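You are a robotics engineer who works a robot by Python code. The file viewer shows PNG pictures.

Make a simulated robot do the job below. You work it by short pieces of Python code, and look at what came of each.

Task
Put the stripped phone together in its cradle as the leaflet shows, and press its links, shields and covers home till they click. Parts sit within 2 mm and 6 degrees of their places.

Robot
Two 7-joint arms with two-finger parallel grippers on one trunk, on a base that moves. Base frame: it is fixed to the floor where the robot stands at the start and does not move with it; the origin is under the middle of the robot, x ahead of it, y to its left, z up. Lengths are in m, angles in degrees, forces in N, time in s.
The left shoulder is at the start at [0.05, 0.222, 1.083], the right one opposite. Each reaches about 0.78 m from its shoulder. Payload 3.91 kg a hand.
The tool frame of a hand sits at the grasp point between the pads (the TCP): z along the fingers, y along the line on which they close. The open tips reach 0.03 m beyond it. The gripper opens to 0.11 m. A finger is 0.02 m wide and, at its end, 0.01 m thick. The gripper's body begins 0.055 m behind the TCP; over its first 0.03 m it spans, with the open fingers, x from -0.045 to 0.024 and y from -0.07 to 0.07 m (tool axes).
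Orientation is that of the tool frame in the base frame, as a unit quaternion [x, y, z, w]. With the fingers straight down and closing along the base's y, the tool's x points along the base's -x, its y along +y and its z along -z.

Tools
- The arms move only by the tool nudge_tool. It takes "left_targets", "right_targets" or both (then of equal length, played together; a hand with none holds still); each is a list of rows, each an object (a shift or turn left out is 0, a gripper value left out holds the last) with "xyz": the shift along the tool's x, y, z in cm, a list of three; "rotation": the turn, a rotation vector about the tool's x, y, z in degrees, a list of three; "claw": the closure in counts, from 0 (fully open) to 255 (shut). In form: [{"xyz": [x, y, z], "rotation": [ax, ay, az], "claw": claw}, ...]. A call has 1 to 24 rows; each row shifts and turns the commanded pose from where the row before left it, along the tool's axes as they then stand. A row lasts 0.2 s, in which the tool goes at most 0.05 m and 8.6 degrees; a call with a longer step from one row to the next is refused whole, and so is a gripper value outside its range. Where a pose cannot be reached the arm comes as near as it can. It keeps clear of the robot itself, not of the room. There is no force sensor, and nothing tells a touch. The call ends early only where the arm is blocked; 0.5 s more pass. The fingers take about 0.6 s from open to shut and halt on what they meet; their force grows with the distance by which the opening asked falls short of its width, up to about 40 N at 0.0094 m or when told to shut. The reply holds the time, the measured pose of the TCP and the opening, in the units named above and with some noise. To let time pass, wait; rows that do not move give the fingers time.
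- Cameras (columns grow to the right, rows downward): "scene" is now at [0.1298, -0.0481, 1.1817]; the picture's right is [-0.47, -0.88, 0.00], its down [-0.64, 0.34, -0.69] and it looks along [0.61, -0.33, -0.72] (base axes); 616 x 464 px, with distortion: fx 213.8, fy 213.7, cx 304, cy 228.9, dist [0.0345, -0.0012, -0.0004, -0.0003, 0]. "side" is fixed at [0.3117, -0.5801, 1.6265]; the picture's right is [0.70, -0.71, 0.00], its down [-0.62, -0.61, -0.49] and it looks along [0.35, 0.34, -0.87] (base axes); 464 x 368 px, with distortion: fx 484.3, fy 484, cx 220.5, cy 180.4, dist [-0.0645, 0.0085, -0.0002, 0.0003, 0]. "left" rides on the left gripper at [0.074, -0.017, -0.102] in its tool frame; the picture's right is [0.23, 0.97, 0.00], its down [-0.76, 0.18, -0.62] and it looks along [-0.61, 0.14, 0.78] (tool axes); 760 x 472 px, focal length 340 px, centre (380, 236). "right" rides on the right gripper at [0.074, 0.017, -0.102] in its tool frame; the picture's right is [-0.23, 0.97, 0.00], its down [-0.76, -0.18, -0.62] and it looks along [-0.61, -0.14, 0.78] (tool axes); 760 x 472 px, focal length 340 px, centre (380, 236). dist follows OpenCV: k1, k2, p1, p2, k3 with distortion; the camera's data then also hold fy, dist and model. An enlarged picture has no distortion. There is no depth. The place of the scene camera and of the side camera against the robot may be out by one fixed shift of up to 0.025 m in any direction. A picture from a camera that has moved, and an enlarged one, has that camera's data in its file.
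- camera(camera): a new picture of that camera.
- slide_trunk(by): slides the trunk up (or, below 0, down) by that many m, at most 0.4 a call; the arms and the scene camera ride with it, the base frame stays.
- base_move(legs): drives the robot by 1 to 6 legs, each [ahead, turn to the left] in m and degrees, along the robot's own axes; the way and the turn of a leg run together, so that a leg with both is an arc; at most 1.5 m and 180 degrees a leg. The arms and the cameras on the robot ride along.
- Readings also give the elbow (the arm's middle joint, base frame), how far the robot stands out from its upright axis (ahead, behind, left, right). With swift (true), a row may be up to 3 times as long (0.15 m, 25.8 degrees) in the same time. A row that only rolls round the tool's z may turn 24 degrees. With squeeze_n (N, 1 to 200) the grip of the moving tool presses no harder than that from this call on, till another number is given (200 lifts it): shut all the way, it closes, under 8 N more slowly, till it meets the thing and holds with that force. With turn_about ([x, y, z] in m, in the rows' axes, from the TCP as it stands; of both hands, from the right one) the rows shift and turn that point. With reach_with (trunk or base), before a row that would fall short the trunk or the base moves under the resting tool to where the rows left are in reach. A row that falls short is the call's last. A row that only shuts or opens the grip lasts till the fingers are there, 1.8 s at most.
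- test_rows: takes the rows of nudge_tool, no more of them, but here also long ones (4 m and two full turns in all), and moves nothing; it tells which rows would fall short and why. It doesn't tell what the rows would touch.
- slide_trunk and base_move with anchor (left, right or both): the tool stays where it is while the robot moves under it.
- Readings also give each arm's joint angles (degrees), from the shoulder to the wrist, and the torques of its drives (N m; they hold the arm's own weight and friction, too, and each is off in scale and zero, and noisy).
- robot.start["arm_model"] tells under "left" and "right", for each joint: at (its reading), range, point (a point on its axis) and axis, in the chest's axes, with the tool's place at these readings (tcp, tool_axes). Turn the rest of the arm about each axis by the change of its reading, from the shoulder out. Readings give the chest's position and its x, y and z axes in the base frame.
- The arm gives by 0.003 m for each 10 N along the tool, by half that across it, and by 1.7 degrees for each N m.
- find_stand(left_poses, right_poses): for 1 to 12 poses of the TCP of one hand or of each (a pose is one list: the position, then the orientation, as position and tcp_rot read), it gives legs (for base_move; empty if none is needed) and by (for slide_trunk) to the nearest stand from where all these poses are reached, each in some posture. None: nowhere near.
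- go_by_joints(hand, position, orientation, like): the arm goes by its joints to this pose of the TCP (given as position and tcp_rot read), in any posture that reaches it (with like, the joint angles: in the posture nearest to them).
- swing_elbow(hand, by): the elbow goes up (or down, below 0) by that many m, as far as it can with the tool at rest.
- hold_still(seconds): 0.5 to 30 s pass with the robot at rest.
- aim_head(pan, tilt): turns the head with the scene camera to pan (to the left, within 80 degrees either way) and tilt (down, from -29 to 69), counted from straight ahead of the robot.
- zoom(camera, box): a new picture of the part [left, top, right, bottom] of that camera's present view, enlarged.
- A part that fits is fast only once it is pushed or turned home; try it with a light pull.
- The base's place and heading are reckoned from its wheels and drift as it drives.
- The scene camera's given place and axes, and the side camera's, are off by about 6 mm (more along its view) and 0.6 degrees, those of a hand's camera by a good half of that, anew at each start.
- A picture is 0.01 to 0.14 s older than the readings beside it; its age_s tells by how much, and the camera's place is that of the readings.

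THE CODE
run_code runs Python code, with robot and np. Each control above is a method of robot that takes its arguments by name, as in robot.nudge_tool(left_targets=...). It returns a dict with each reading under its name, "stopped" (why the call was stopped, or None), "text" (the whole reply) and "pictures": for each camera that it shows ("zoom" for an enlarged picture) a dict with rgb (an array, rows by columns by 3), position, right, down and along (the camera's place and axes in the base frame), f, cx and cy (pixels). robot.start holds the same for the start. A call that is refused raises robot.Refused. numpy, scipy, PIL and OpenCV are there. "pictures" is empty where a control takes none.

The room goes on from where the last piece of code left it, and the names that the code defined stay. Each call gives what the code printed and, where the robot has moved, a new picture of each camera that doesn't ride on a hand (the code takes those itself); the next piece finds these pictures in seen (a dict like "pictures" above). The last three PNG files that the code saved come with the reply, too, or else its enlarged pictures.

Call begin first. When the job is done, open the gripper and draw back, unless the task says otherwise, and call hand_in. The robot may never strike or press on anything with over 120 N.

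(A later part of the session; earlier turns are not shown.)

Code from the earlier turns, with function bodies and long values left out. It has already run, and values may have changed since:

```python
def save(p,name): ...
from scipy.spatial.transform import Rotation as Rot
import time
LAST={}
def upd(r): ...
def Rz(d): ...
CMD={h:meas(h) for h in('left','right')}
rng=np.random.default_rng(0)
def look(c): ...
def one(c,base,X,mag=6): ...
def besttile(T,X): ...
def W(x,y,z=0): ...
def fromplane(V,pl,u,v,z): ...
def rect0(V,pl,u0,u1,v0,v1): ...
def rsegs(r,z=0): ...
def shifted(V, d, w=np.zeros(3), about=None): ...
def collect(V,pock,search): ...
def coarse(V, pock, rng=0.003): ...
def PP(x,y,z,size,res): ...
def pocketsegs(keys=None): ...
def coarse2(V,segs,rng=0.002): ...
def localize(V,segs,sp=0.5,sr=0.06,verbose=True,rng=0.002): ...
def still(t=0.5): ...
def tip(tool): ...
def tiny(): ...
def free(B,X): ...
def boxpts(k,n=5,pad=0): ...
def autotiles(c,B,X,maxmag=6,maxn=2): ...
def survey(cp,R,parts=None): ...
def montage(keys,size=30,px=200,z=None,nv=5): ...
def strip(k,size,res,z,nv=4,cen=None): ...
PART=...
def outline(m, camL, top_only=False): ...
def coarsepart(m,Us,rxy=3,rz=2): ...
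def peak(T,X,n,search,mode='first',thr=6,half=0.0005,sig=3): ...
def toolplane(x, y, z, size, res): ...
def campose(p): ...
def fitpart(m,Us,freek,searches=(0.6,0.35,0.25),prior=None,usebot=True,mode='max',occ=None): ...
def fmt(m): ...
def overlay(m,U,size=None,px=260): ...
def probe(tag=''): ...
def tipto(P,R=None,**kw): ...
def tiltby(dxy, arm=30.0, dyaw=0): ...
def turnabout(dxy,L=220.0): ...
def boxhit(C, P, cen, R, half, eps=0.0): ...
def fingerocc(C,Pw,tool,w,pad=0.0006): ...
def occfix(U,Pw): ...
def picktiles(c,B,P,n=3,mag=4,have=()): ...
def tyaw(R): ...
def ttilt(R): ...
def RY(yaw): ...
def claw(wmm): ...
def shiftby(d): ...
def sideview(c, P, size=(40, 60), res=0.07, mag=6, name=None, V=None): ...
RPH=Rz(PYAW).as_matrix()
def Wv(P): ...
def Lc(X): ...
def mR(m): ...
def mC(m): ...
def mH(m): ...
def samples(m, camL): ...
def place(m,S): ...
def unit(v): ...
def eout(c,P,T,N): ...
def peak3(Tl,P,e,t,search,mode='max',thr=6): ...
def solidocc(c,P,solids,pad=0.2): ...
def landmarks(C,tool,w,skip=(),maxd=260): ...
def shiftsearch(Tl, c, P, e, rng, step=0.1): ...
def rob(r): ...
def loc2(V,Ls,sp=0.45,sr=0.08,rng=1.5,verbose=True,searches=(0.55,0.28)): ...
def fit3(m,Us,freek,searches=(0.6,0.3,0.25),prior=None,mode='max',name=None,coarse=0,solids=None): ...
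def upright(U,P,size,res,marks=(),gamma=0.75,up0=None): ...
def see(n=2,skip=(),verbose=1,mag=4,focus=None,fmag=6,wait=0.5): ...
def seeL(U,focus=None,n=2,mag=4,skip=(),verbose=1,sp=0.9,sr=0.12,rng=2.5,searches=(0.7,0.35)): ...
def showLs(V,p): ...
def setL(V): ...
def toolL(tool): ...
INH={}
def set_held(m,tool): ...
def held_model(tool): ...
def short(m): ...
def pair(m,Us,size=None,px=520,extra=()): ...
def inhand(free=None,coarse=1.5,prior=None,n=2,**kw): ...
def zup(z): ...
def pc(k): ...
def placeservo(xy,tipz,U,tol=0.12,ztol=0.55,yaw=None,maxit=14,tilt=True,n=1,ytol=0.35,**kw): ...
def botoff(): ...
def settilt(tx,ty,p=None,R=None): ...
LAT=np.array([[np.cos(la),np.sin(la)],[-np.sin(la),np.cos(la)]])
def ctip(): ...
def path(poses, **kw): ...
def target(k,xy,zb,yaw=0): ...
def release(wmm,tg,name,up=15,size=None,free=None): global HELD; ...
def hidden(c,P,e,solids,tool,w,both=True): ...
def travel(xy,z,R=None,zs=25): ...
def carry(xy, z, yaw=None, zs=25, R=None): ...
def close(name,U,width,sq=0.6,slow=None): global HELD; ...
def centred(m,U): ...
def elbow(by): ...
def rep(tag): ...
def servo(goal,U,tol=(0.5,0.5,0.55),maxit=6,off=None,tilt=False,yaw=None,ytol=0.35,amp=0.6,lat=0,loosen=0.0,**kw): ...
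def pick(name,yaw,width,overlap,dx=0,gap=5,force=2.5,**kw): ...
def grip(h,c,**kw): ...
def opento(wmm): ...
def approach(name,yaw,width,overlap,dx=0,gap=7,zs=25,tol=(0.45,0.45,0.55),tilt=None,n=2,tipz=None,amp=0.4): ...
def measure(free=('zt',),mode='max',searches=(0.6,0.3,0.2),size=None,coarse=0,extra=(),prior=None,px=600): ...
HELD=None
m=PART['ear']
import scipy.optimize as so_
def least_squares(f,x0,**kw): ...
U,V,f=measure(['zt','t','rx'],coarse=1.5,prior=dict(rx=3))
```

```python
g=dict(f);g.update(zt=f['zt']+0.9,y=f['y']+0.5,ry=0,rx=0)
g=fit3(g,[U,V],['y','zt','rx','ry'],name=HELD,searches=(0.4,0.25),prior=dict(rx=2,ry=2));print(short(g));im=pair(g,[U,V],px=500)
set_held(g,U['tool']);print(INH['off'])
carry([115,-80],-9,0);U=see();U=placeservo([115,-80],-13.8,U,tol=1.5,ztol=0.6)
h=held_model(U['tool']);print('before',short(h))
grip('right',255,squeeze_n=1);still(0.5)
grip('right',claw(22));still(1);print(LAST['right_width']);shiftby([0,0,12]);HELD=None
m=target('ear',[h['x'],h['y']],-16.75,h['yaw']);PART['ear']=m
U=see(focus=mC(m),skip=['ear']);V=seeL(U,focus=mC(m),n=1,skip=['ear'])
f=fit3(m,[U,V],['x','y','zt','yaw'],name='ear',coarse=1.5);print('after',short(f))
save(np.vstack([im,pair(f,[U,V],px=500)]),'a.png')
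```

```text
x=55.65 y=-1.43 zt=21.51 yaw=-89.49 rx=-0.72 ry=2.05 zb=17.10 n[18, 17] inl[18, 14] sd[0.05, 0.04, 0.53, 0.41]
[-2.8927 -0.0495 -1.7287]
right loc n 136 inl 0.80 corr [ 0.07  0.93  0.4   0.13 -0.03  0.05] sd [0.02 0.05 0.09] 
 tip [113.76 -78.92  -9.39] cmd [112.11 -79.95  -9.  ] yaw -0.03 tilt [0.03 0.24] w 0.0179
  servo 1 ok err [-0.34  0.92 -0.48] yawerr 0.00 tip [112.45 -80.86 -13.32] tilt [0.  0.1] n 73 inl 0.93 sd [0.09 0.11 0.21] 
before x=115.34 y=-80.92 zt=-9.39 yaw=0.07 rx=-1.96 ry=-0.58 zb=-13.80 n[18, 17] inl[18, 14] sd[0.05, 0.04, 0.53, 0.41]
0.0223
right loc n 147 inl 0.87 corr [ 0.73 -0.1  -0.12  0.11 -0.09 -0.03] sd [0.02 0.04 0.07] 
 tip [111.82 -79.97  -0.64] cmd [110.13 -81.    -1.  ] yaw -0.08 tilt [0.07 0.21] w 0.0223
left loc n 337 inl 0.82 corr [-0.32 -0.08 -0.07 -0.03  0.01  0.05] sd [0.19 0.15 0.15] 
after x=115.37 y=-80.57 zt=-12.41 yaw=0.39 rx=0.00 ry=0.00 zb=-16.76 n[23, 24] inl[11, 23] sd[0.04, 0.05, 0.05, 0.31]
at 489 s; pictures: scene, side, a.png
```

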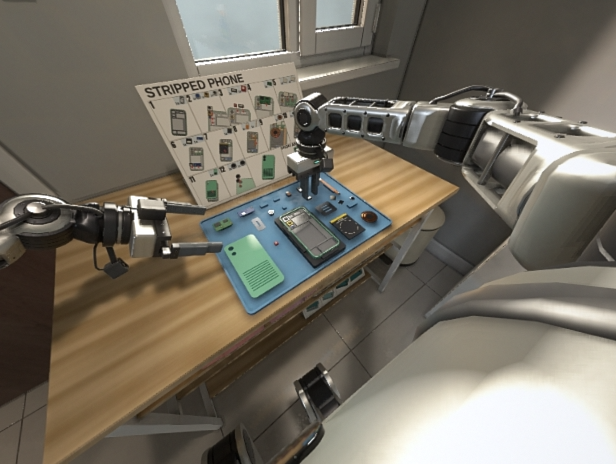

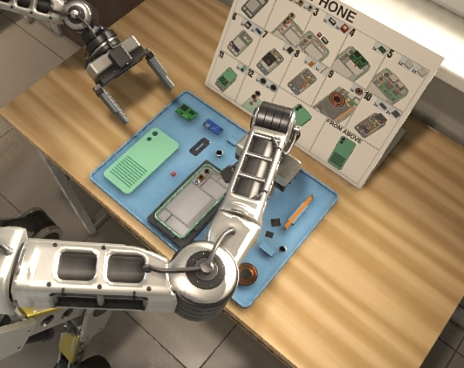

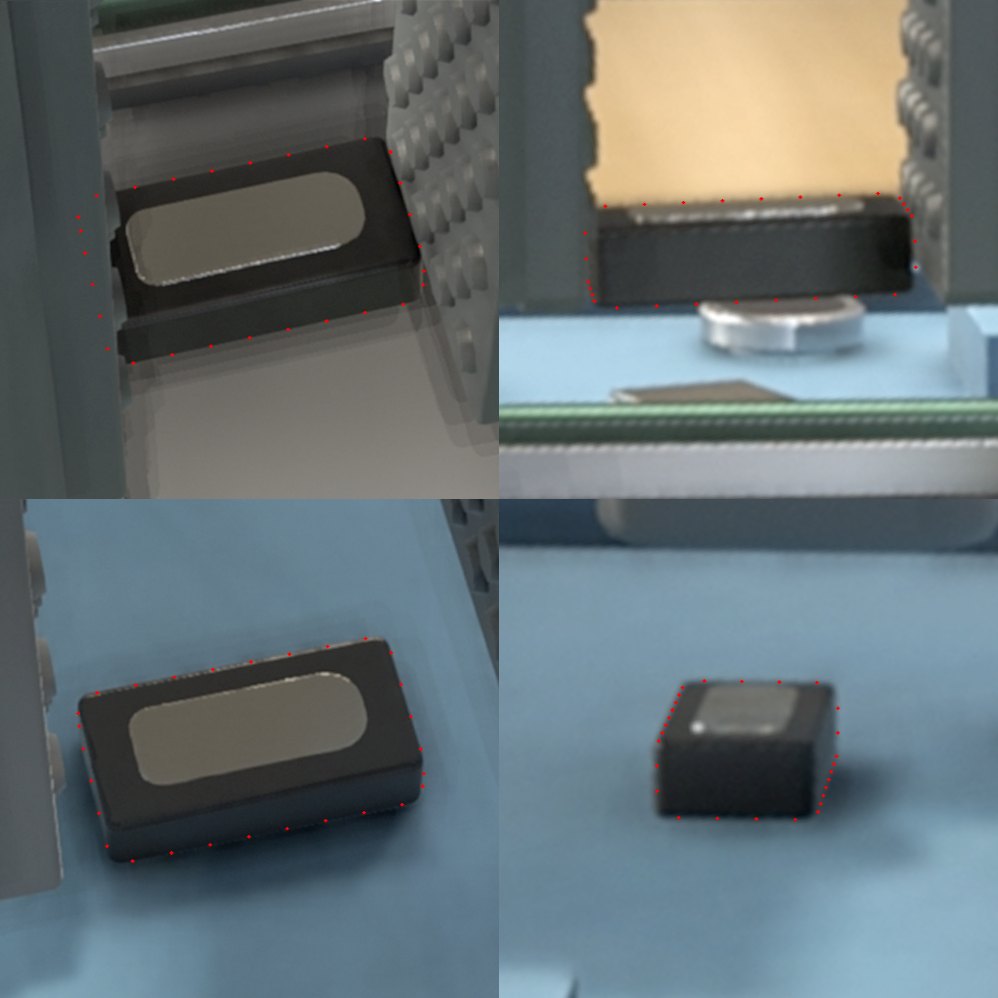

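```python
PART['ear'].update(x=f['x'],y=f['y'],yaw=0.3,zt=-12.41,t=4.35)
def checkgrip(name,n=1):
    # before lifting: how far has the part risen (x on the mat taken as unchanged)?
    U=see(n=n,verbose=0);m=centred(held_model(U['tool']),U)
    f=fit3(m,[U],['zt'],name=name,coarse=1.5,searches=(0.4,0.25));print('grip check: tip z %.2f'%U['tip'][2],'rise %.2f'%(f['zt']-m['zt']),'sticks out %.2f'%(U['tip'][2]-f['zt']+f['t']),f['q'],'w',LAST['right_width']);return U,f
U=pick('ear',0.3,17.8,1.9,dx=-3,force=1.5,tol=(0.45,0.25,0.45))
U,f=checkgrip('ear');set_held(f,U['tool'])
shiftby([0,0,3]);still();print(LAST['right_width'])
save(pair(f,[U]),'a.png')
```

```text
right loc n 166 inl 0.92 corr [ 0.56  0.02  0.17  0.07 -0.12  0.04] sd [0.02 0.03 0.07] 
 tip [115.23 -80.13  -5.95] cmd [112.37 -80.58  -5.41] yaw 0.42 tilt [0.14 0.21] w 0.0223
  servo 1 ok err [0.19 0.18 0.15] yawerr -0.12 tip [112.18 -80.76 -10.06] tilt [0.2 0.2] n 166 inl 0.93 sd [0.02 0.03 0.06] 
  servo 12 NOT OK err [-0.19 -0.65 -0.16] yawerr -0.19 tip [112.55 -79.93 -14.15] tilt [0.4 0.1] n 164 inl 0.92 sd [0.02 0.03 0.06] [[-0.48, 1.05, 0.68], [0.7, -0.52, -1.07], [-0.32, 0.86, 0.75], [1.15, -0.01, -0.07], [-0.33, -0.32, -0.17], [-0.16, 1.24, -0.2], [-0.22, -0.79, -0.17], [-0.19, -0.65, -0.16]]
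off at grip [-2.81 -0.    0.45] w 0.0178
grip check: tip z -13.93 rise 1.36 sticks out 1.25 n[14] inl[14] sd[0.06] w 0.0178
0.0178
at 513 s; pictures: scene, side, a.png
```

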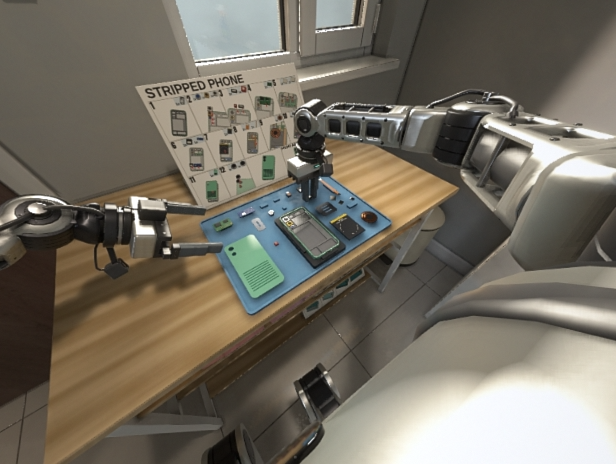

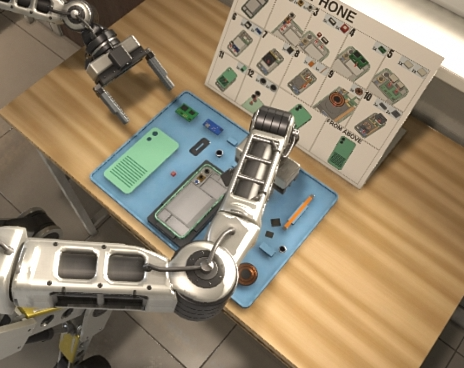

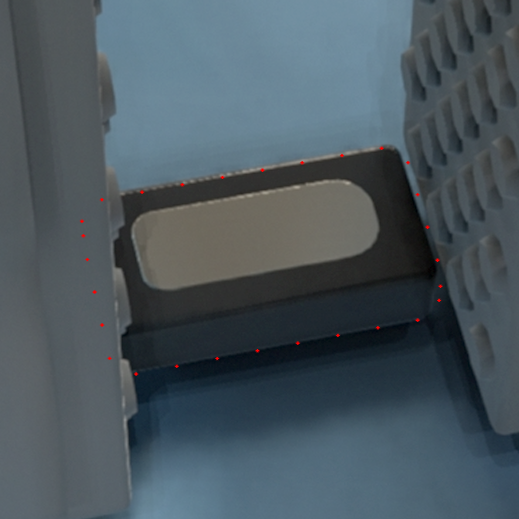

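```python
def measure(free=('zt',),mode='max',searches=(0.5,0.3,0.2),size=None,coarse=1.2,prior=None,px=600,at=None):
    if at is not None: carry(at[:2],at[2],at[3])
    U=see(n=2);V=seeL(U,n=1);m=centred(held_model(U['tool']),U)
    ax='x' if abs(np.cos(np.radians(tyaw(U['tool'][1]))))>0.7 else 'y'
    f=fit3(m,[U,V],[ax]+list(free),name=HELD,mode=mode,searches=searches,coarse=coarse,prior=dict(dict(rx=2,ry=2,yaw=0.5,t=0.25),**(prior or {})))
    print('pred',short(m));print('fit ',short(f),'t=%.2f'%f['t'],'sticks out %.2f'%(U['tip'][2]-f['zt']+f['t']));save(pair(f,[U,V],size=size,px=px),'a.png');return U,V,f
U,V,f=measure(['zt','rx','ry'],at=(55,0,26,-90))
```

```text
right loc n 239 inl 0.88 corr [ 0.35  0.51  0.17 -0.07  0.09 -0.01] sd [0.02 0.03 0.07] 
 tip [56.03  3.1  25.61] cmd [55.05  2.81 26.  ] yaw -89.83 tilt [-0.2  -0.17] w 0.0178
left loc n 331 inl 0.88 corr [-0.04  0.01  0.24  0.02  0.01  0.01] sd [0.15 0.16 0.14] 
pred x=55.99 y=0.29 zt=28.70 yaw=-90.02 rx=0.23 ry=0.31 zb=24.35 n[14] inl[14] sd[0.06]
fit  x=55.99 y=-0.16 zt=28.24 yaw=-90.02 rx=-0.64 ry=-1.04 zb=23.89 n[14, 16] inl[14, 15] sd[0.05, 0.03, 0.46, 0.35] t=4.35 sticks out 1.72
at 517 s; pictures: scene, side, a.png
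```

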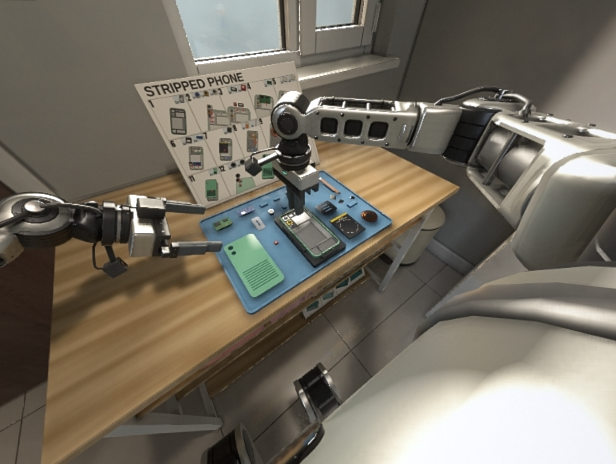

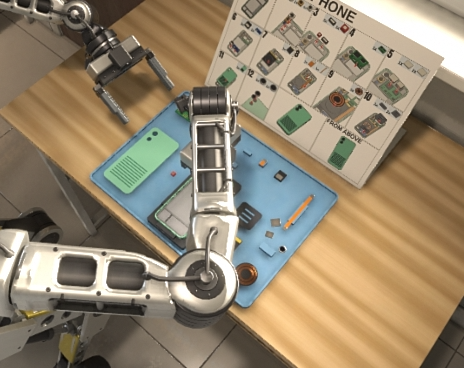

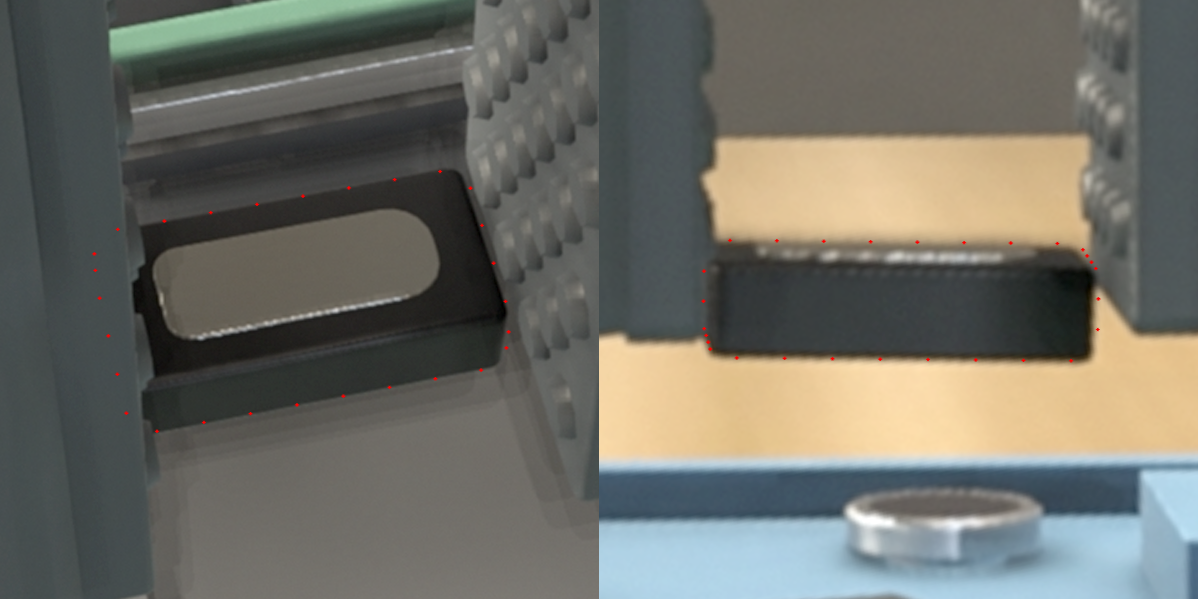

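```python
set_held(f,U['tool']);INH['off'][1]=0;print(INH['off'])
def drift(U):
    m=held_model(U['tool']);ax='x' if abs(np.cos(np.radians(tyaw(U['tool'][1]))))>0.7 else 'y'
    f=fit3(m,[U],[ax],name=HELD,searches=(0.5,0.25));print('now',short(m).split(' n[')[0],'| drift along',ax,'%.2f'%(f[ax]-m[ax]),f['q']);return f
def lower(xy,tipz,yaw,toolyaw,tol=0.12,ztol=0.58,lat=1.0,amp=0.6,maxit=40,pre=3,R=None,size=None,ytol=0.4,n=1,loosen=0.08):
    carry(xy,tipz+pre+5,toolyaw,R=R);U=see(n=n,verbose=0)
    U=placeservo(xy,tipz+pre,U,tol=0.55,ztol=0.7,yaw=yaw,n=n,ytol=ytol)
    U=placeservo(xy,tipz,U,tol=tol,ztol=ztol,maxit=maxit,yaw=yaw,ytol=ytol,lat=lat,loosen=loosen,amp=amp,n=n)
    drift(U);save(pair(held_model(U['tool']),[U],size=size,px=600),'a.png');return U
U=lower(pc('ear'),3.85,0,0)
```

```text
[-3.262   0.     -0.4501]
  servo 4 ok err [ 0.43  0.17 -0.06] yawerr 0.16 tip [68.3  -9.7   6.89] tilt [ 0.4 -0.2] n 119 inl 0.78 sd [0.1  0.07 0.18] 
  servo 40 NOT OK err [ 0.37  0.37 -0.69] yawerr 0.17 tip [68.38 -9.88  4.58] tilt [-0.3 -0.8] n 119 inl 0.86 sd [0.08 0.04 0.13] [[-0.34, -0.14, 0.56], [-0.51, 0.73, 0.45], [0.49, 0.19, 0.52], [0.15, -0.47, 0.77], [0.58, 0.4, -0.47], [-0.46, -1.4, -0.44], [0.82, -0.49, 0.0], [0.37, 0.37, -0.69]]
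now x=71.65 y=-9.87 zt=7.18 yaw=-0.17 rx=0.46 ry=-0.14 zb=2.83 | drift along x -0.09 n[15] inl[15] sd[0.05]
at 579 s; pictures: scene, side, a.png
```

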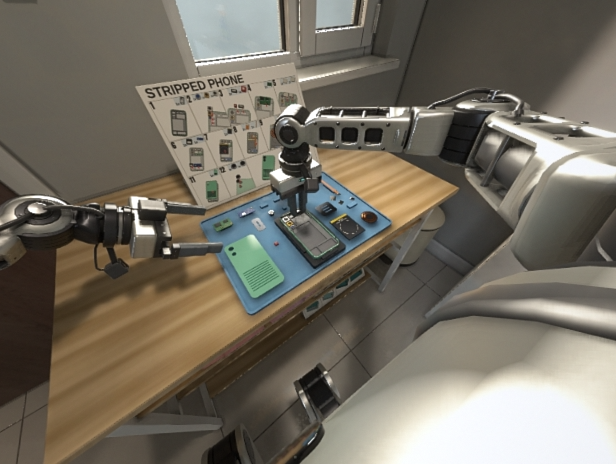

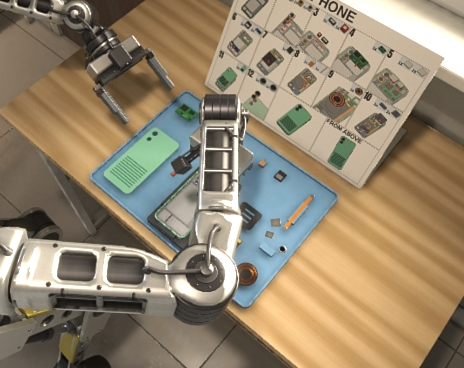

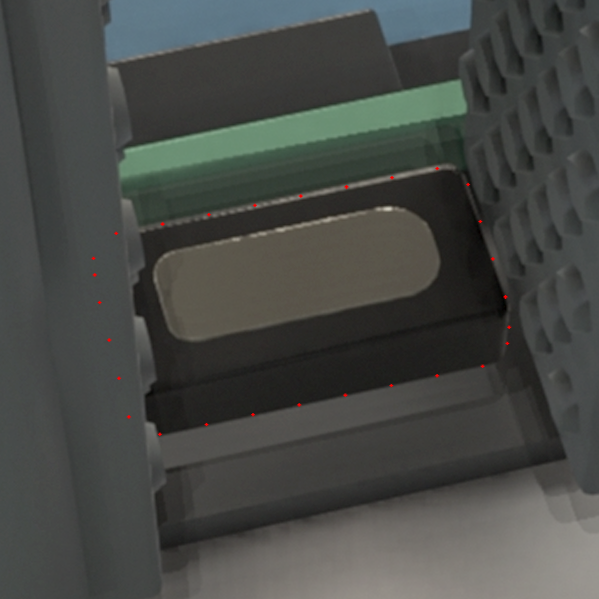

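```python
tipto([*ctip()[:2],20],RY(0));U=see(n=1,verbose=0)
def gbj(T,R):
    p=Wv(T)-R.apply([0,0,0.03])
    r=upd(robot.go_by_joints(hand='right',position=[float(a) for a in p],orientation=[float(a) for a in R.as_quat()],like=LAST['right_joint angles']))
    CMD['right']=(p,R)
    if r['stopped']: print(r['stopped'])
def rep(tag): print(tag,'cmd',ctip().round(2),'true',U['tip'].round(2),'d',(U['tip']-ctip()).round(2),'frac',((U['tip'][:2]@LAT.T)%1).round(2),LAST['right_joint angles'],LAST['right_width'],round(LAST['time_s'],1))
rep('start');T0=np.array([60,-9.5,20.])
for i in range(7):
    gbj(T0+[0.2*i,0,0],RY(0));U=see(n=1,verbose=0);rep('gbj')
grip('right',255);U=see(n=1,verbose=0);rep('grip row')
tiny()
```

```text
start cmd [67.93 -8.95 20.  ] true [68.88 -9.65 19.52] d [ 0.95 -0.7  -0.48] frac [0.32 0.86] [74.1, 50.7, -80.9, 94.4, 79.6, -87.5, 39.2] 0.0178 580.5
gbj cmd [60.  -9.5 20. ] true [60.08 -9.39 20.01] d [0.08 0.11 0.01] frac [0.64 0.76] [73.7, 52.0, -80.8, 96.9, 79.5, -87.6, 40.4] 0.0178 581.8
gbj cmd [60.2 -9.5 20. ] true [60.04 -9.34 20.03] d [-0.16  0.16  0.03] frac [0.7  0.74] [72.1, 51.8, -78.8, 96.9, 78.6, -88.4, 40.2] 0.0178 582.8
gbj cmd [60.4 -9.5 20. ] true [61.03 -9.69 20.33] d [ 0.63 -0.19  0.33] frac [0.69 0.45] [72.0, 51.7, -77.7, 96.8, 78.7, -89.4, 40.0] 0.0178 584.0
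gbj cmd [60.6 -9.5 20. ] true [60.94 -9.77 20.19] d [ 0.34 -0.27  0.19] frac [0.72 0.57] [70.5, 51.5, -75.7, 96.8, 77.8, -90.3, 39.8] 0.0178 585.2
gbj cmd [60.8 -9.5 20. ] true [60.97 -9.69 20.21] d [ 0.17 -0.19  0.21] frac [0.73 0.48] [69.1, 51.3, -73.8, 96.8, 77.0, -91.1, 39.6] 0.0178 586.3
gbj cmd [61.  -9.5 20. ] true [61.   -9.71 20.27] d [ 0.   -0.21  0.27] frac [0.7  0.48] [69.1, 51.3, -73.9, 96.8, 77.0, -91.1, 39.6] 0.0178 587.2
gbj cmd [61.2 -9.5 20. ] true [60.97 -9.74 20.27] d [-0.23 -0.24  0.27] frac [0.71 0.53] [69.1, 51.3, -73.8, 96.8, 77.0, -91.1, 39.6] 0.0178 588.2
grip row cmd [61.2 -9.5 20. ] true [60.99 -9.74 20.24] d [-0.21 -0.24  0.24] frac [0.69 0.51] [69.1, 51.3, -73.8, 96.8, 77.0, -91.1, 39.6] 0.0178 588.9
at 589 s; pictures: scene, side, t.png
```

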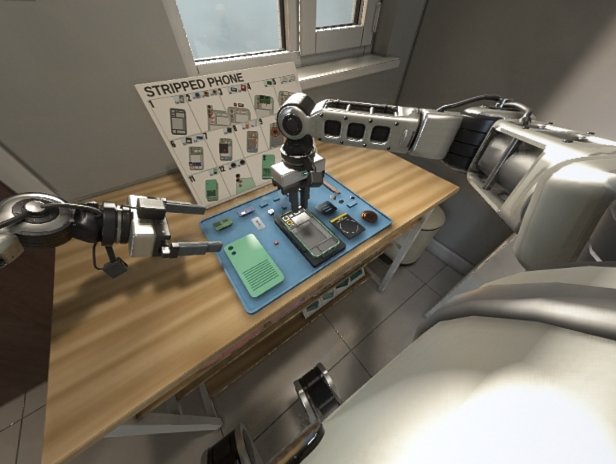

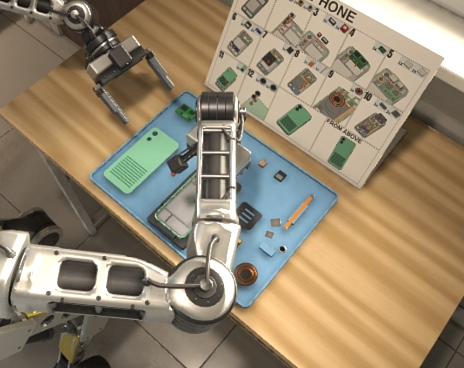

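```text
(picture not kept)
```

```python
def quick():
    still(0.5);B=look('right');Ls=landmarks(B['position'],B['tool'],LAST['right_width'],maxd=210)
    U=loc2({'B':B,'T':[one('right',B,Wv([48,8,0]),4)],'c':'right'},Ls,verbose=False);return Lc(tip(U['tool']))
T=ctip();R=CMD['right'][1];prev=quick();print((prev-T).round(2))
def W_(v): return Rot.from_rotvec(RPH@np.radians(v))*R
kinds={'+a':(np.r_[2*LAT[0],0],R),'-a':(np.r_[-2*LAT[0],0],R),'+b':(np.r_[2*LAT[1],0],R),'-b':(np.r_[-2*LAT[1],0],R),'+z':(np.array([0,0,3.]),R),'+rx':(np.zeros(3),W_([1.5,0,0])),'-rx':(np.zeros(3),W_([-1.5,0,0])),'+ry':(np.zeros(3),W_([0,1.5,0])),'-ry':(np.zeros(3),W_([0,-1.5,0])),'+rz':(np.zeros(3),W_([0,0,3])),'-rz':(np.zeros(3),W_([0,0,-3]))}
for k,(q,R1) in kinds.items():
    s=k+': '
    for i in range(4):
        path([(T+q,R1,1),(T+q,R1,1),(T,R,1)]);t=quick();s+=str(np.r_[LAT@(t-T)[:2],(t-T)[2]].round(2))+' '
    print(s,LAST['right_joint angles'])
tiny()
```

```text
[-0.32 -0.16  0.49]
+a: [-0.57  0.08  0.65] [-0.81  0.03  0.77] [-0.42 -0.84  0.67] [-0.43  0.04  0.74]  [69.0, 51.2, -73.7, 96.6, 76.9, -91.3, 39.5]
-a: [-0.52  0.13  0.65] [-0.54 -0.5   0.82] [-0.49 -1.22 -0.18] [-0.24 -0.26  0.54]  [68.9, 51.1, -73.5, 96.6, 76.8, -91.3, 39.5]
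+b: [-0.33 -0.02  0.75] [-0.39 -0.03  0.82] [0.48 0.02 0.83] [0.4  0.05 0.9 ]  [68.8, 51.2, -73.3, 96.9, 76.8, -91.5, 39.6]
-b: [-0.05 -0.37 -0.11] [-0.05  0.34  0.78] [-0.05 -0.16  0.82] [-0.08  0.02  0.73]  [68.6, 51.1, -73.2, 96.7, 76.7, -91.5, 39.5]
+z: [0.54 0.04 0.44] [ 0.55 -0.11  0.67] [ 0.49 -1.12  0.94] [-0.45 -0.13  0.98]  [68.5, 51.0, -72.9, 96.6, 76.6, -91.7, 39.4]
+rx: [ 0.42 -0.22  0.97] [ 0.39 -0.41  0.98] [ 0.15 -0.22  0.83] [ 0.05 -0.19  0.78]  [68.2, 51.1, -72.5, 96.7, 76.6, -91.7, 39.4]
-rx: [-0.08 -0.21  0.82] [0.15 0.05 0.3 ] [-0.28 -0.24  0.48] [-0.32 -0.54  0.7 ]  [67.9, 51.0, -72.1, 96.7, 76.3, -91.8, 39.3]
+ry: [-0.54 -0.37  0.73] [-0.19 -0.77  0.93] [-0.37 -0.35  0.26] [-0.35  0.02  0.15]  [67.6, 50.9, -71.8, 96.4, 76.4, -92.0, 39.0]
-ry: [-0.55 -0.01  0.13] [-0.38 -0.07  0.11] [ 0.47 -0.21  0.6 ] [ 0.24 -0.06  1.29]  [67.4, 50.9, -71.3, 96.7, 76.2, -92.3, 39.3]
+rz: [ 0.23 -0.62  1.27] [ 0.25 -0.01  1.22] [ 0.43 -0.06  1.04] [ 0.48 -0.02  1.03]  [67.1, 50.9, -71.5, 96.6, 76.0, -91.9, 38.9]
-rz: [ 0.47 -0.07  0.9 ] [ 0.36 -0.02  1.01] [0.2  0.04 1.22] [-0.88  0.16  0.55]  [66.7, 50.8, -70.9, 96.3, 75.7, -92.1, 38.7]
at 652 s; pictures: scene, side, t.png
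```

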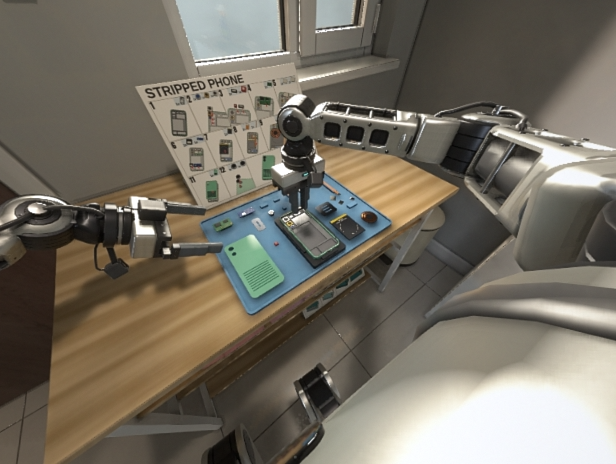

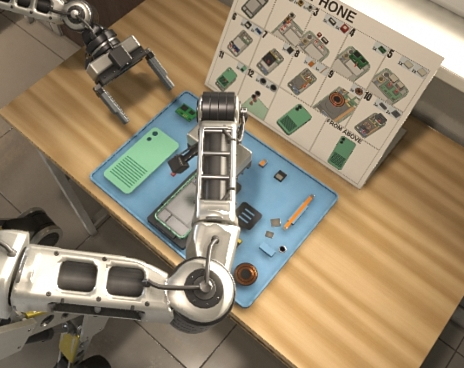

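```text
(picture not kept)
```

```python
def fine(xy,tipz,U,yaw=0,tol=0.13,ztol=0.6,maxit=70,amp=0.5,lat=1.0,ytol=0.4,loosen=0.07,n=1,big=True,off=None):
    tol0=np.broadcast_to(tol,2).astype(float);Rb=CMD['right'][1];amp=np.broadcast_to(amp,2);bias=[];yb=[];hist=[]
    for it in range(maxit+1):
        tl=tol0+loosen*it/maxit;t,R=toolL(U['tool'])
        P=t+R@(botoff() if off is None else off);e=np.r_[np.array(xy)-P[:2],tipz-t[2]]
        ey=0 if yaw is None else (yaw-held_model(U['tool'])['yaw']+180)%360-180
        U['ok']=bool((np.abs(e[:2])<=tl).all() and abs(e[2])<=ztol and abs(ey)<=ytol);hist.append(np.r_[LAT@e[:2],e[2]].round(1).tolist())
        if U['ok'] or it==maxit: break
        bias.append(ctip()+e);T=np.mean(bias[-8:],0)
        if abs(ey)>ytol: Rb=Rz(ey*0.6)*Rb
        K=np.round(LAT@e[:2]);kz=round(e[2]) if abs(e[2])>ztol else 0
        if (np.abs(e[:2]-K@LAT)<=tl).all() and abs(ey)<=ytol and (K.any() or kz): path([(ctip()+np.r_[K@LAT,kz],CMD['right'][1],1)])
        else:
            w=lambda s:Rot.from_rotvec(RPH@np.radians([*(rng.uniform(-1,1,2)*amp*s),0]))*Rb;R1=w(1)
            a=rng.uniform(0,2*np.pi);q=np.array([np.cos(a),np.sin(a),0])
            if big and it%9==8: path([(T+[0,0,12],Rb,2),(T+[0,0,12]+q*20,w(8),2),(T+[0,0,12],R1,2),(T+[0,0,12],R1,2),(T+[0,0,3],R1,2),(T+[0,0,3],R1,1),(T,R1,2)])
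            elif rng.random()<0.5: Q=T+q*lat+[0,0,1];path([(Q,R1,1),(Q,R1,1),(T,R1,1)])
            else: R2=w(2.5);path([(T+[0,0,1],R2,1),(T+[0,0,1],R2,1),(T,R1,1)])
        U=see(verbose=0,n=n)
    print('  fine',it,'ok' if U['ok'] else 'NOT OK','err',e.round(2),'yawerr %.2f'%ey,'tip',U['tip'].round(2),'tilt',ttilt(U['tool'][1]).round(1),'n',U.get('n'),'inl %.2f'%U.get('inl',0),'sd',U['sd'].round(2),'' if U['ok'] else hist[-12:])
    return U
def lower(xy,tipz,yaw,toolyaw,pre=3,R=None,size=None,n=1,**kw):
    carry(xy,tipz+pre+5,toolyaw,R=R);U=see(n=n,verbose=0)
    U=placeservo(xy,tipz+pre,U,tol=0.6,ztol=0.7,yaw=yaw,n=n,ytol=0.4,maxit=3)
    U=fine(xy,tipz,U,yaw=yaw,n=n,**kw)
    drift(U);save(pair(held_model(U['tool']),[U],size=size,px=600),'a.png');return U
elbow(0.03)
t0=time.time();U=lower(pc('ear'),3.9,0,0);print(time.time()-t0)
```

```text
servo 3 NOT OK err [-0.13 -0.51  0.8 ] yawerr 0.00 tip [68.87 -9.05  6.09] tilt [0.3 0.5] n 115 inl 0.85 sd [0.11 0.09 0.18] [[0.3, 0.61, -6.04], [-0.7, -0.13, 0.72], [-0.95, -0.98, -0.73], [-0.13, -0.51, 0.8]]
  fine 28 ok err [-0.13 -0.14 -0.13] yawerr 0.08 tip [68.86 -9.42  4.03] tilt [0.5 0.8] n 119 inl 0.84 sd [0.1  0.07 0.18] 
now x=72.12 y=-9.42 zt=6.68 yaw=-0.08 rx=2.08 ry=-0.97 zb=2.33 | drift along x -0.11 n[15] inl[15] sd[0.05]
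282.82663559913635
at 705 s; pictures: scene, side, a.png
```

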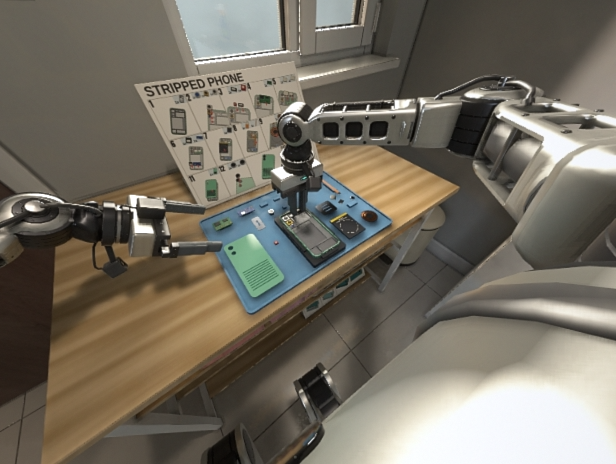

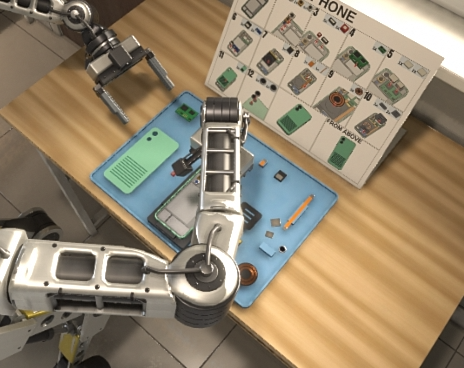

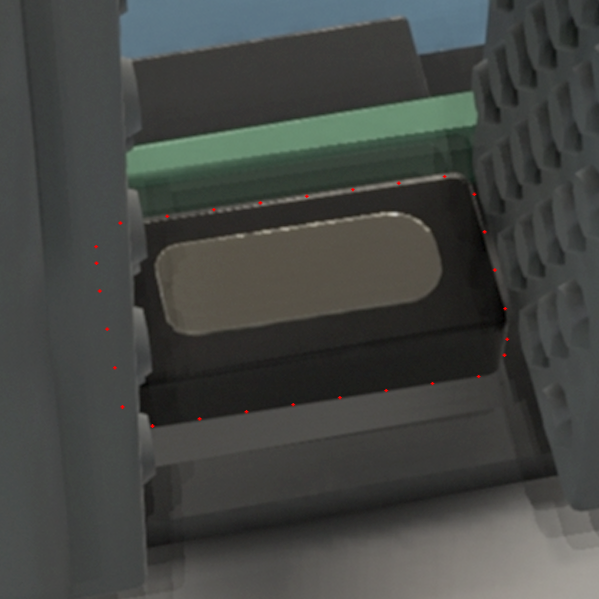

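```python
def verify(xy,n=3):
    U=see(n=n,verbose=0);t,R=toolL(U['tool']);P=t+R@botoff();e=np.array(xy)-P[:2];print('verify err',e.round(2),'bottom z %.2f'%P[2],'sd',U['sd'].round(2));return U,e
def release(wmm,tg,name,up=15,size=None,free=None,slow=1,coarse=0):
    global HELD
    grip('right',claw(wmm),squeeze_n=slow);still(1.0)
    if up: shiftby([0,0,up])
    PART[name]=tg;HELD=name
    U=see(focus=mC(tg));V=seeL(U,focus=mC(tg),n=1);HELD=None
    f=fit3(tg,[U,V],free or ['x','y','zt']+([] if 'r' in tg else ['yaw']),name=name,searches=(0.6,0.3),coarse=coarse);print('target',short(tg));print('fit   ',short(f))
    save(pair(f,[U,V],size=size,px=600),'a.png');return U,V,f
U,e=verify(pc('ear'))
if np.abs(e).max()<0.2: U,V,f=release(21.5,target('ear',pc('ear'),-2.35),'ear')
else: tiny()
```

```text
verify err [0.05 0.01] bottom z 2.75 sd [0.02 0.02 0.04]
right loc n 249 inl 0.88 corr [-1.25 -1.08  0.45  0.12 -0.19  0.15] sd [0.03 0.03 0.04] 
 tip [ 67.85 -10.29  19.78] cmd [ 69.24 -10.19  18.68] yaw 0.19 tilt [0.58 0.93] w 0.0217
left loc n 325 inl 0.86 corr [-0.06  0.26  0.25  0.02 -0.   -0.01] sd [0.16 0.17 0.14] 
target x=72.00 y=-9.53 zt=2.00 yaw=0.00 rx=0.00 ry=0.00 zb=-2.35 
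fit    x=71.87 y=-9.43 zt=2.22 yaw=0.47 rx=0.00 ry=0.00 zb=-2.13 n[13, 14] inl[12, 13] sd[0.03, 0.07, 0.06, 0.31]
at 708 s; pictures: scene, side, a.png
```

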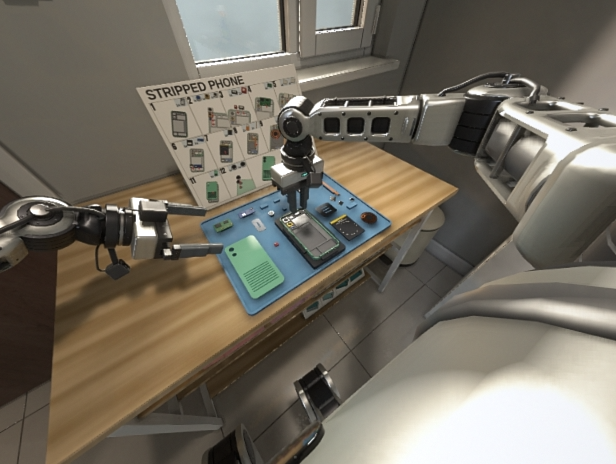

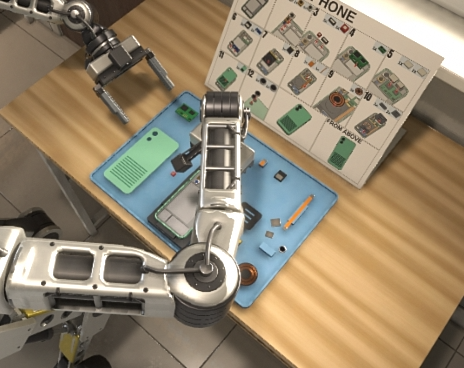

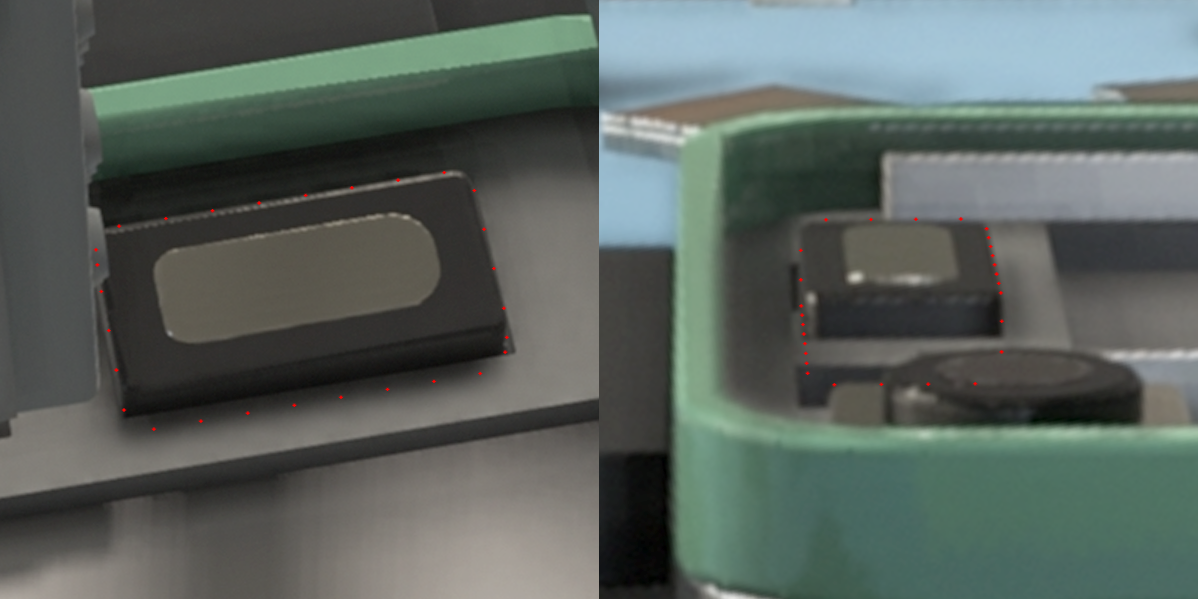

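```python
PART['ear']=f
U=pick('red',0,8.8,2.0,dx=-3,force=1.5,tol=(0.45,0.35,0.5))
U,f=checkgrip('red');set_held(f,U['tool'])
shiftby([0,0,3]);still();print(LAST['right_width'])
if LAST['right_width']>0.007: U,V,f=measure(['zt','rx','ry'],at=(55,0,26,-90))
```

```text
right loc n 215 inl 0.77 corr [-0.42  0.26  0.1  -0.01 -0.01 -0.15] sd [0.04 0.03 0.06] 
 tip [21.79 83.5  -4.36] cmd [23.08 84.3  -5.51] yaw -0.19 tilt [-0.04 -0.09] w 0.0136
  servo 1 ok err [-0.69  0.61  0.17] yawerr 0.18 tip [ 23.77  83.69 -10.18] tilt [-0.  -0.1] n 198 inl 0.81 sd [0.03 0.03 0.06] 
  servo 2 ok err [ 0.32 -0.25 -0.42] yawerr 0.20 tip [ 22.76  84.55 -14.09] tilt [ 0.  -0.1] n 184 inl 0.91 sd [0.03 0.03 0.05] 
off at grip [-3.32 -0.    0.55] w 0.0081
grip check: tip z -14.02 rise 0.75 sticks out 1.94 n[5] inl[5] sd[0.1] w 0.0081
0.0081
right loc n 251 inl 0.91 corr [-0.28  0.11  0.81  0.03  0.05 -0.09] sd [0.02 0.03 0.07] 
 tip [53.94  2.39 27.7 ] cmd [55.05  3.32 26.  ] yaw -89.94 tilt [-0.12  0.15] w 0.0081
left loc n 335 inl 0.88 corr [-0.08  0.3   0.26  0.03 -0.    0.  ] sd [0.16 0.17 0.14] 
pred x=53.89 y=-0.93 zt=30.03 yaw=-89.75 rx=0.15 ry=0.00 zb=25.76 n[5] inl[5] sd[0.1]
fit  x=53.89 y=-0.98 zt=30.28 yaw=-89.75 rx=-1.55 ry=0.10 zb=26.01 n[5, 7] inl[4, 7] sd[0.09, 0.06, 0.77, 1.06] t=4.27 sticks out 1.70
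at 724 s; pictures: scene, side, a.png
```

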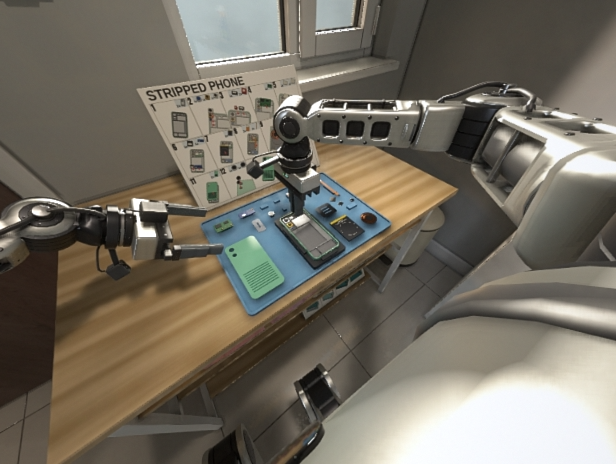

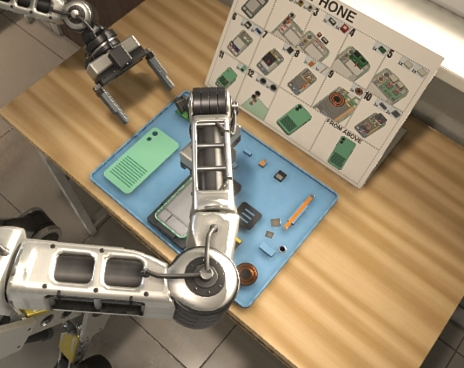

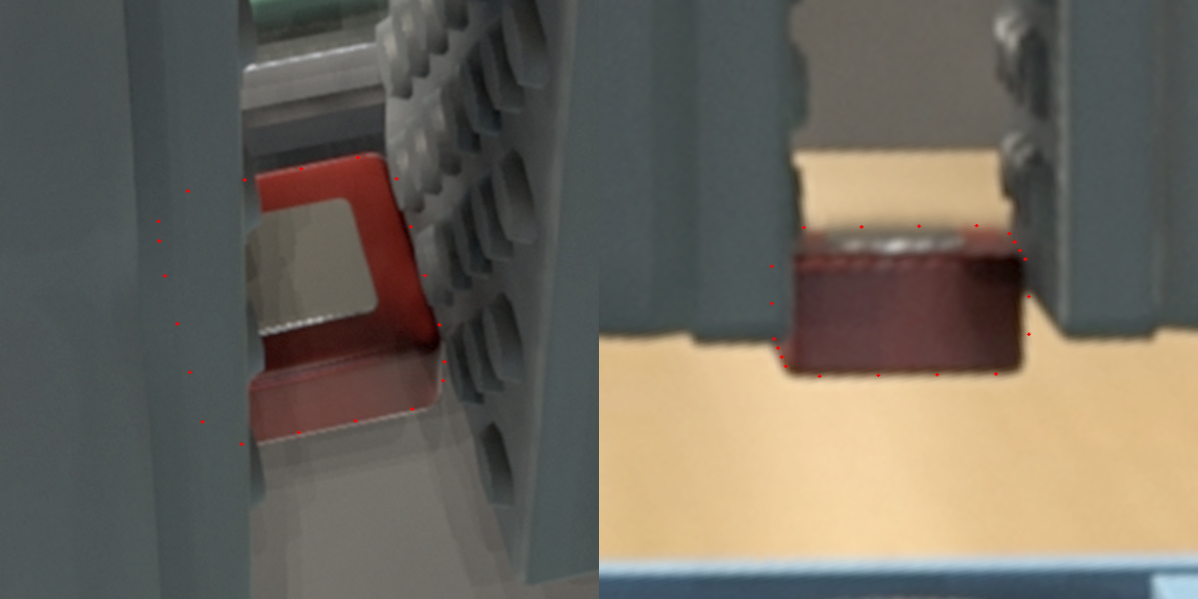

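```python
set_held(f,U['tool']);INH['off'][1]=0.02;print(INH['off'])
t0=time.time();U=lower(pc('front'),4.05,0,0,n=2,ytol=0.6);print(time.time()-t0)
U,e=verify(pc('front'))
if np.abs(e).max()<0.2: U,V,f=release(12.2,target('red',pc('front'),-2.2),'red')
```

```text
[-3.3675  0.02   -0.4455]
  servo 2 ok err [0.43 0.33 0.32] yawerr -0.05 tip [68.22  9.09  6.72] tilt [-0.  0.] n 197 inl 0.84 sd [0.04 0.03 0.09] 
  fine 6 ok err [-0.1  -0.05  0.14] yawerr -0.08 tip [68.75  9.46  3.91] tilt [-0.1  0.1] n 198 inl 0.78 sd [0.04 0.03 0.09] 
now x=72.12 y=9.47 zt=6.48 yaw=0.08 rx=0.09 ry=-1.56 zb=2.21 | drift along x -0.05 n[5] inl[3] sd[0.08]
105.92886400222778
verify err [ 0.03 -0.2 ] bottom z 2.62 sd [0.02 0.02 0.04]
at 739 s; pictures: scene, side, a.png
```

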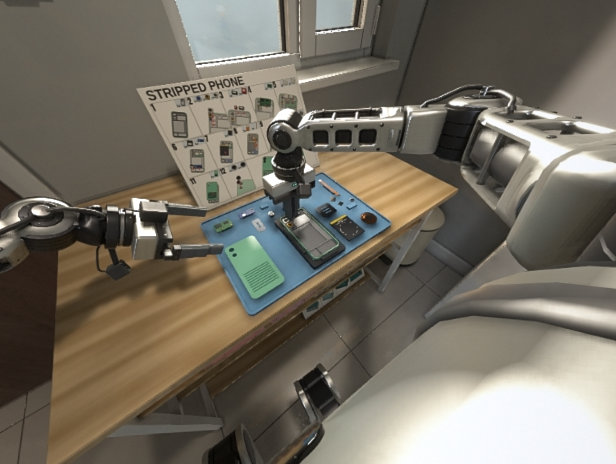

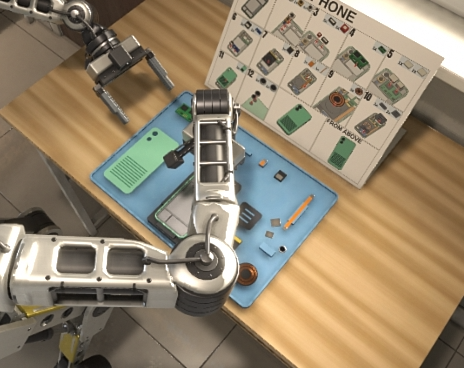

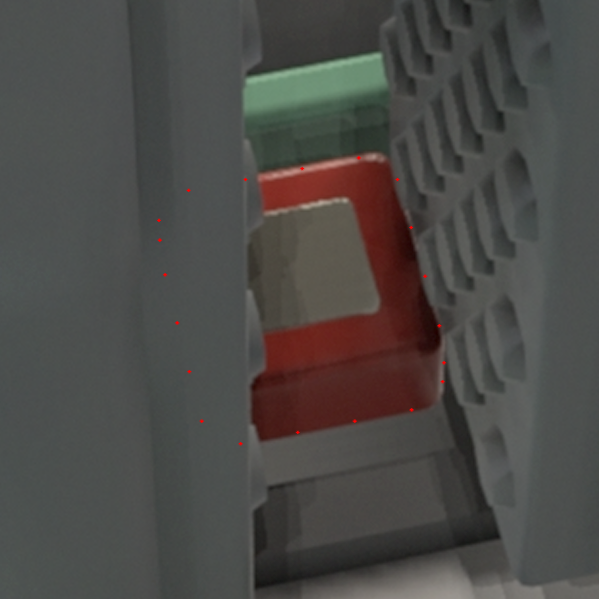

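```python
for n in(2,3,4):
    U=see(n=n,verbose=2)
save(np.vstack([np.hstack([showLs(U,p) for p in U['T'][:2]]),np.hstack([showLs(U,p) for p in U['T'][2:4]])]),'a.png')
```

```text
right loc n 197 inl 0.78 corr [-0.82 -0.22 -0.28  0.06 -0.02  0.  ] sd [0.04 0.03 0.09] {'p_cam2': (6, 0.04), 'p_front': (2, 0.07), 'p_ear': (4, 0.02), 'p_main': (28, 0.05), 'p_bat': (13, 0.06), 'wallo': (6, 0.12), 'walli': (7, 0.07), 'cam1': (8, 0.19), 'gold': (17, 0.16), 'ear': (2, 0.15), 'sh1': (23, 0.09), 'sh2': (21, 0.04), 'cov1': (41, 0.08), 'blue': (19, 0.04)}
 tip [68.76  9.46  3.9 ] cmd [69.57  9.68  3.65] yaw -0.11 tilt [-0.13  0.08] w 0.0081
right loc n 260 inl 0.81 corr [-1.08 -0.33  0.12  0.16 -0.06  0.02] sd [0.02 0.02 0.04] {'p_cam2': (6, 0.03), 'p_front': (2, 0.21), 'p_ear': (4, 0.09), 'p_main': (29, 0.08), 'p_bat': (13, 0.05), 'wallo': (7, 0.09), 'walli': (7, 0.11), 'cam1': (5, 0.17), 'gold': (17, 0.09), 'ear': (2, 0.14), 'sh1': (23, 0.08), 'sh2': (18, 0.04), 'cov2': (34, 0.03), 'cov1': (42, 0.08), 'blue': (19, 0.13), 'ringA': (32, 0.1)}
 tip [68.6   9.61  4.31] cmd [69.57  9.68  3.65] yaw -0.09 tilt [-0.09  0.18] w 0.0081
right loc n 280 inl 0.83 corr [-1.11 -0.32  0.1   0.16 -0.07  0.02] sd [0.02 0.02 0.04] {'p_cam2': (6, 0.03), 'p_front': (2, 0.01), 'p_ear': (4, 0.08), 'p_main': (28, 0.08), 'p_bat': (13, 0.04), 'wallo': (10, 0.07), 'walli': (10, 0.08), 'cam1': (4, 0.16), 'gold': (17, 0.09), 'ear': (2, 0.13), 'sh1': (23, 0.07), 'sh2': (18, 0.05), 'cov2': (34, 0.03), 'cov1': (46, 0.07), 'bat': (12, 0.1), 'blue': (19, 0.13), 'ringA': (32, 0.1)}
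 tip [68.6   9.61  4.31] cmd [69.57  9.68  3.65] yaw -0.09 tilt [-0.08  0.18] w 0.0081
at 741 s; pictures: scene, side, a.png
```

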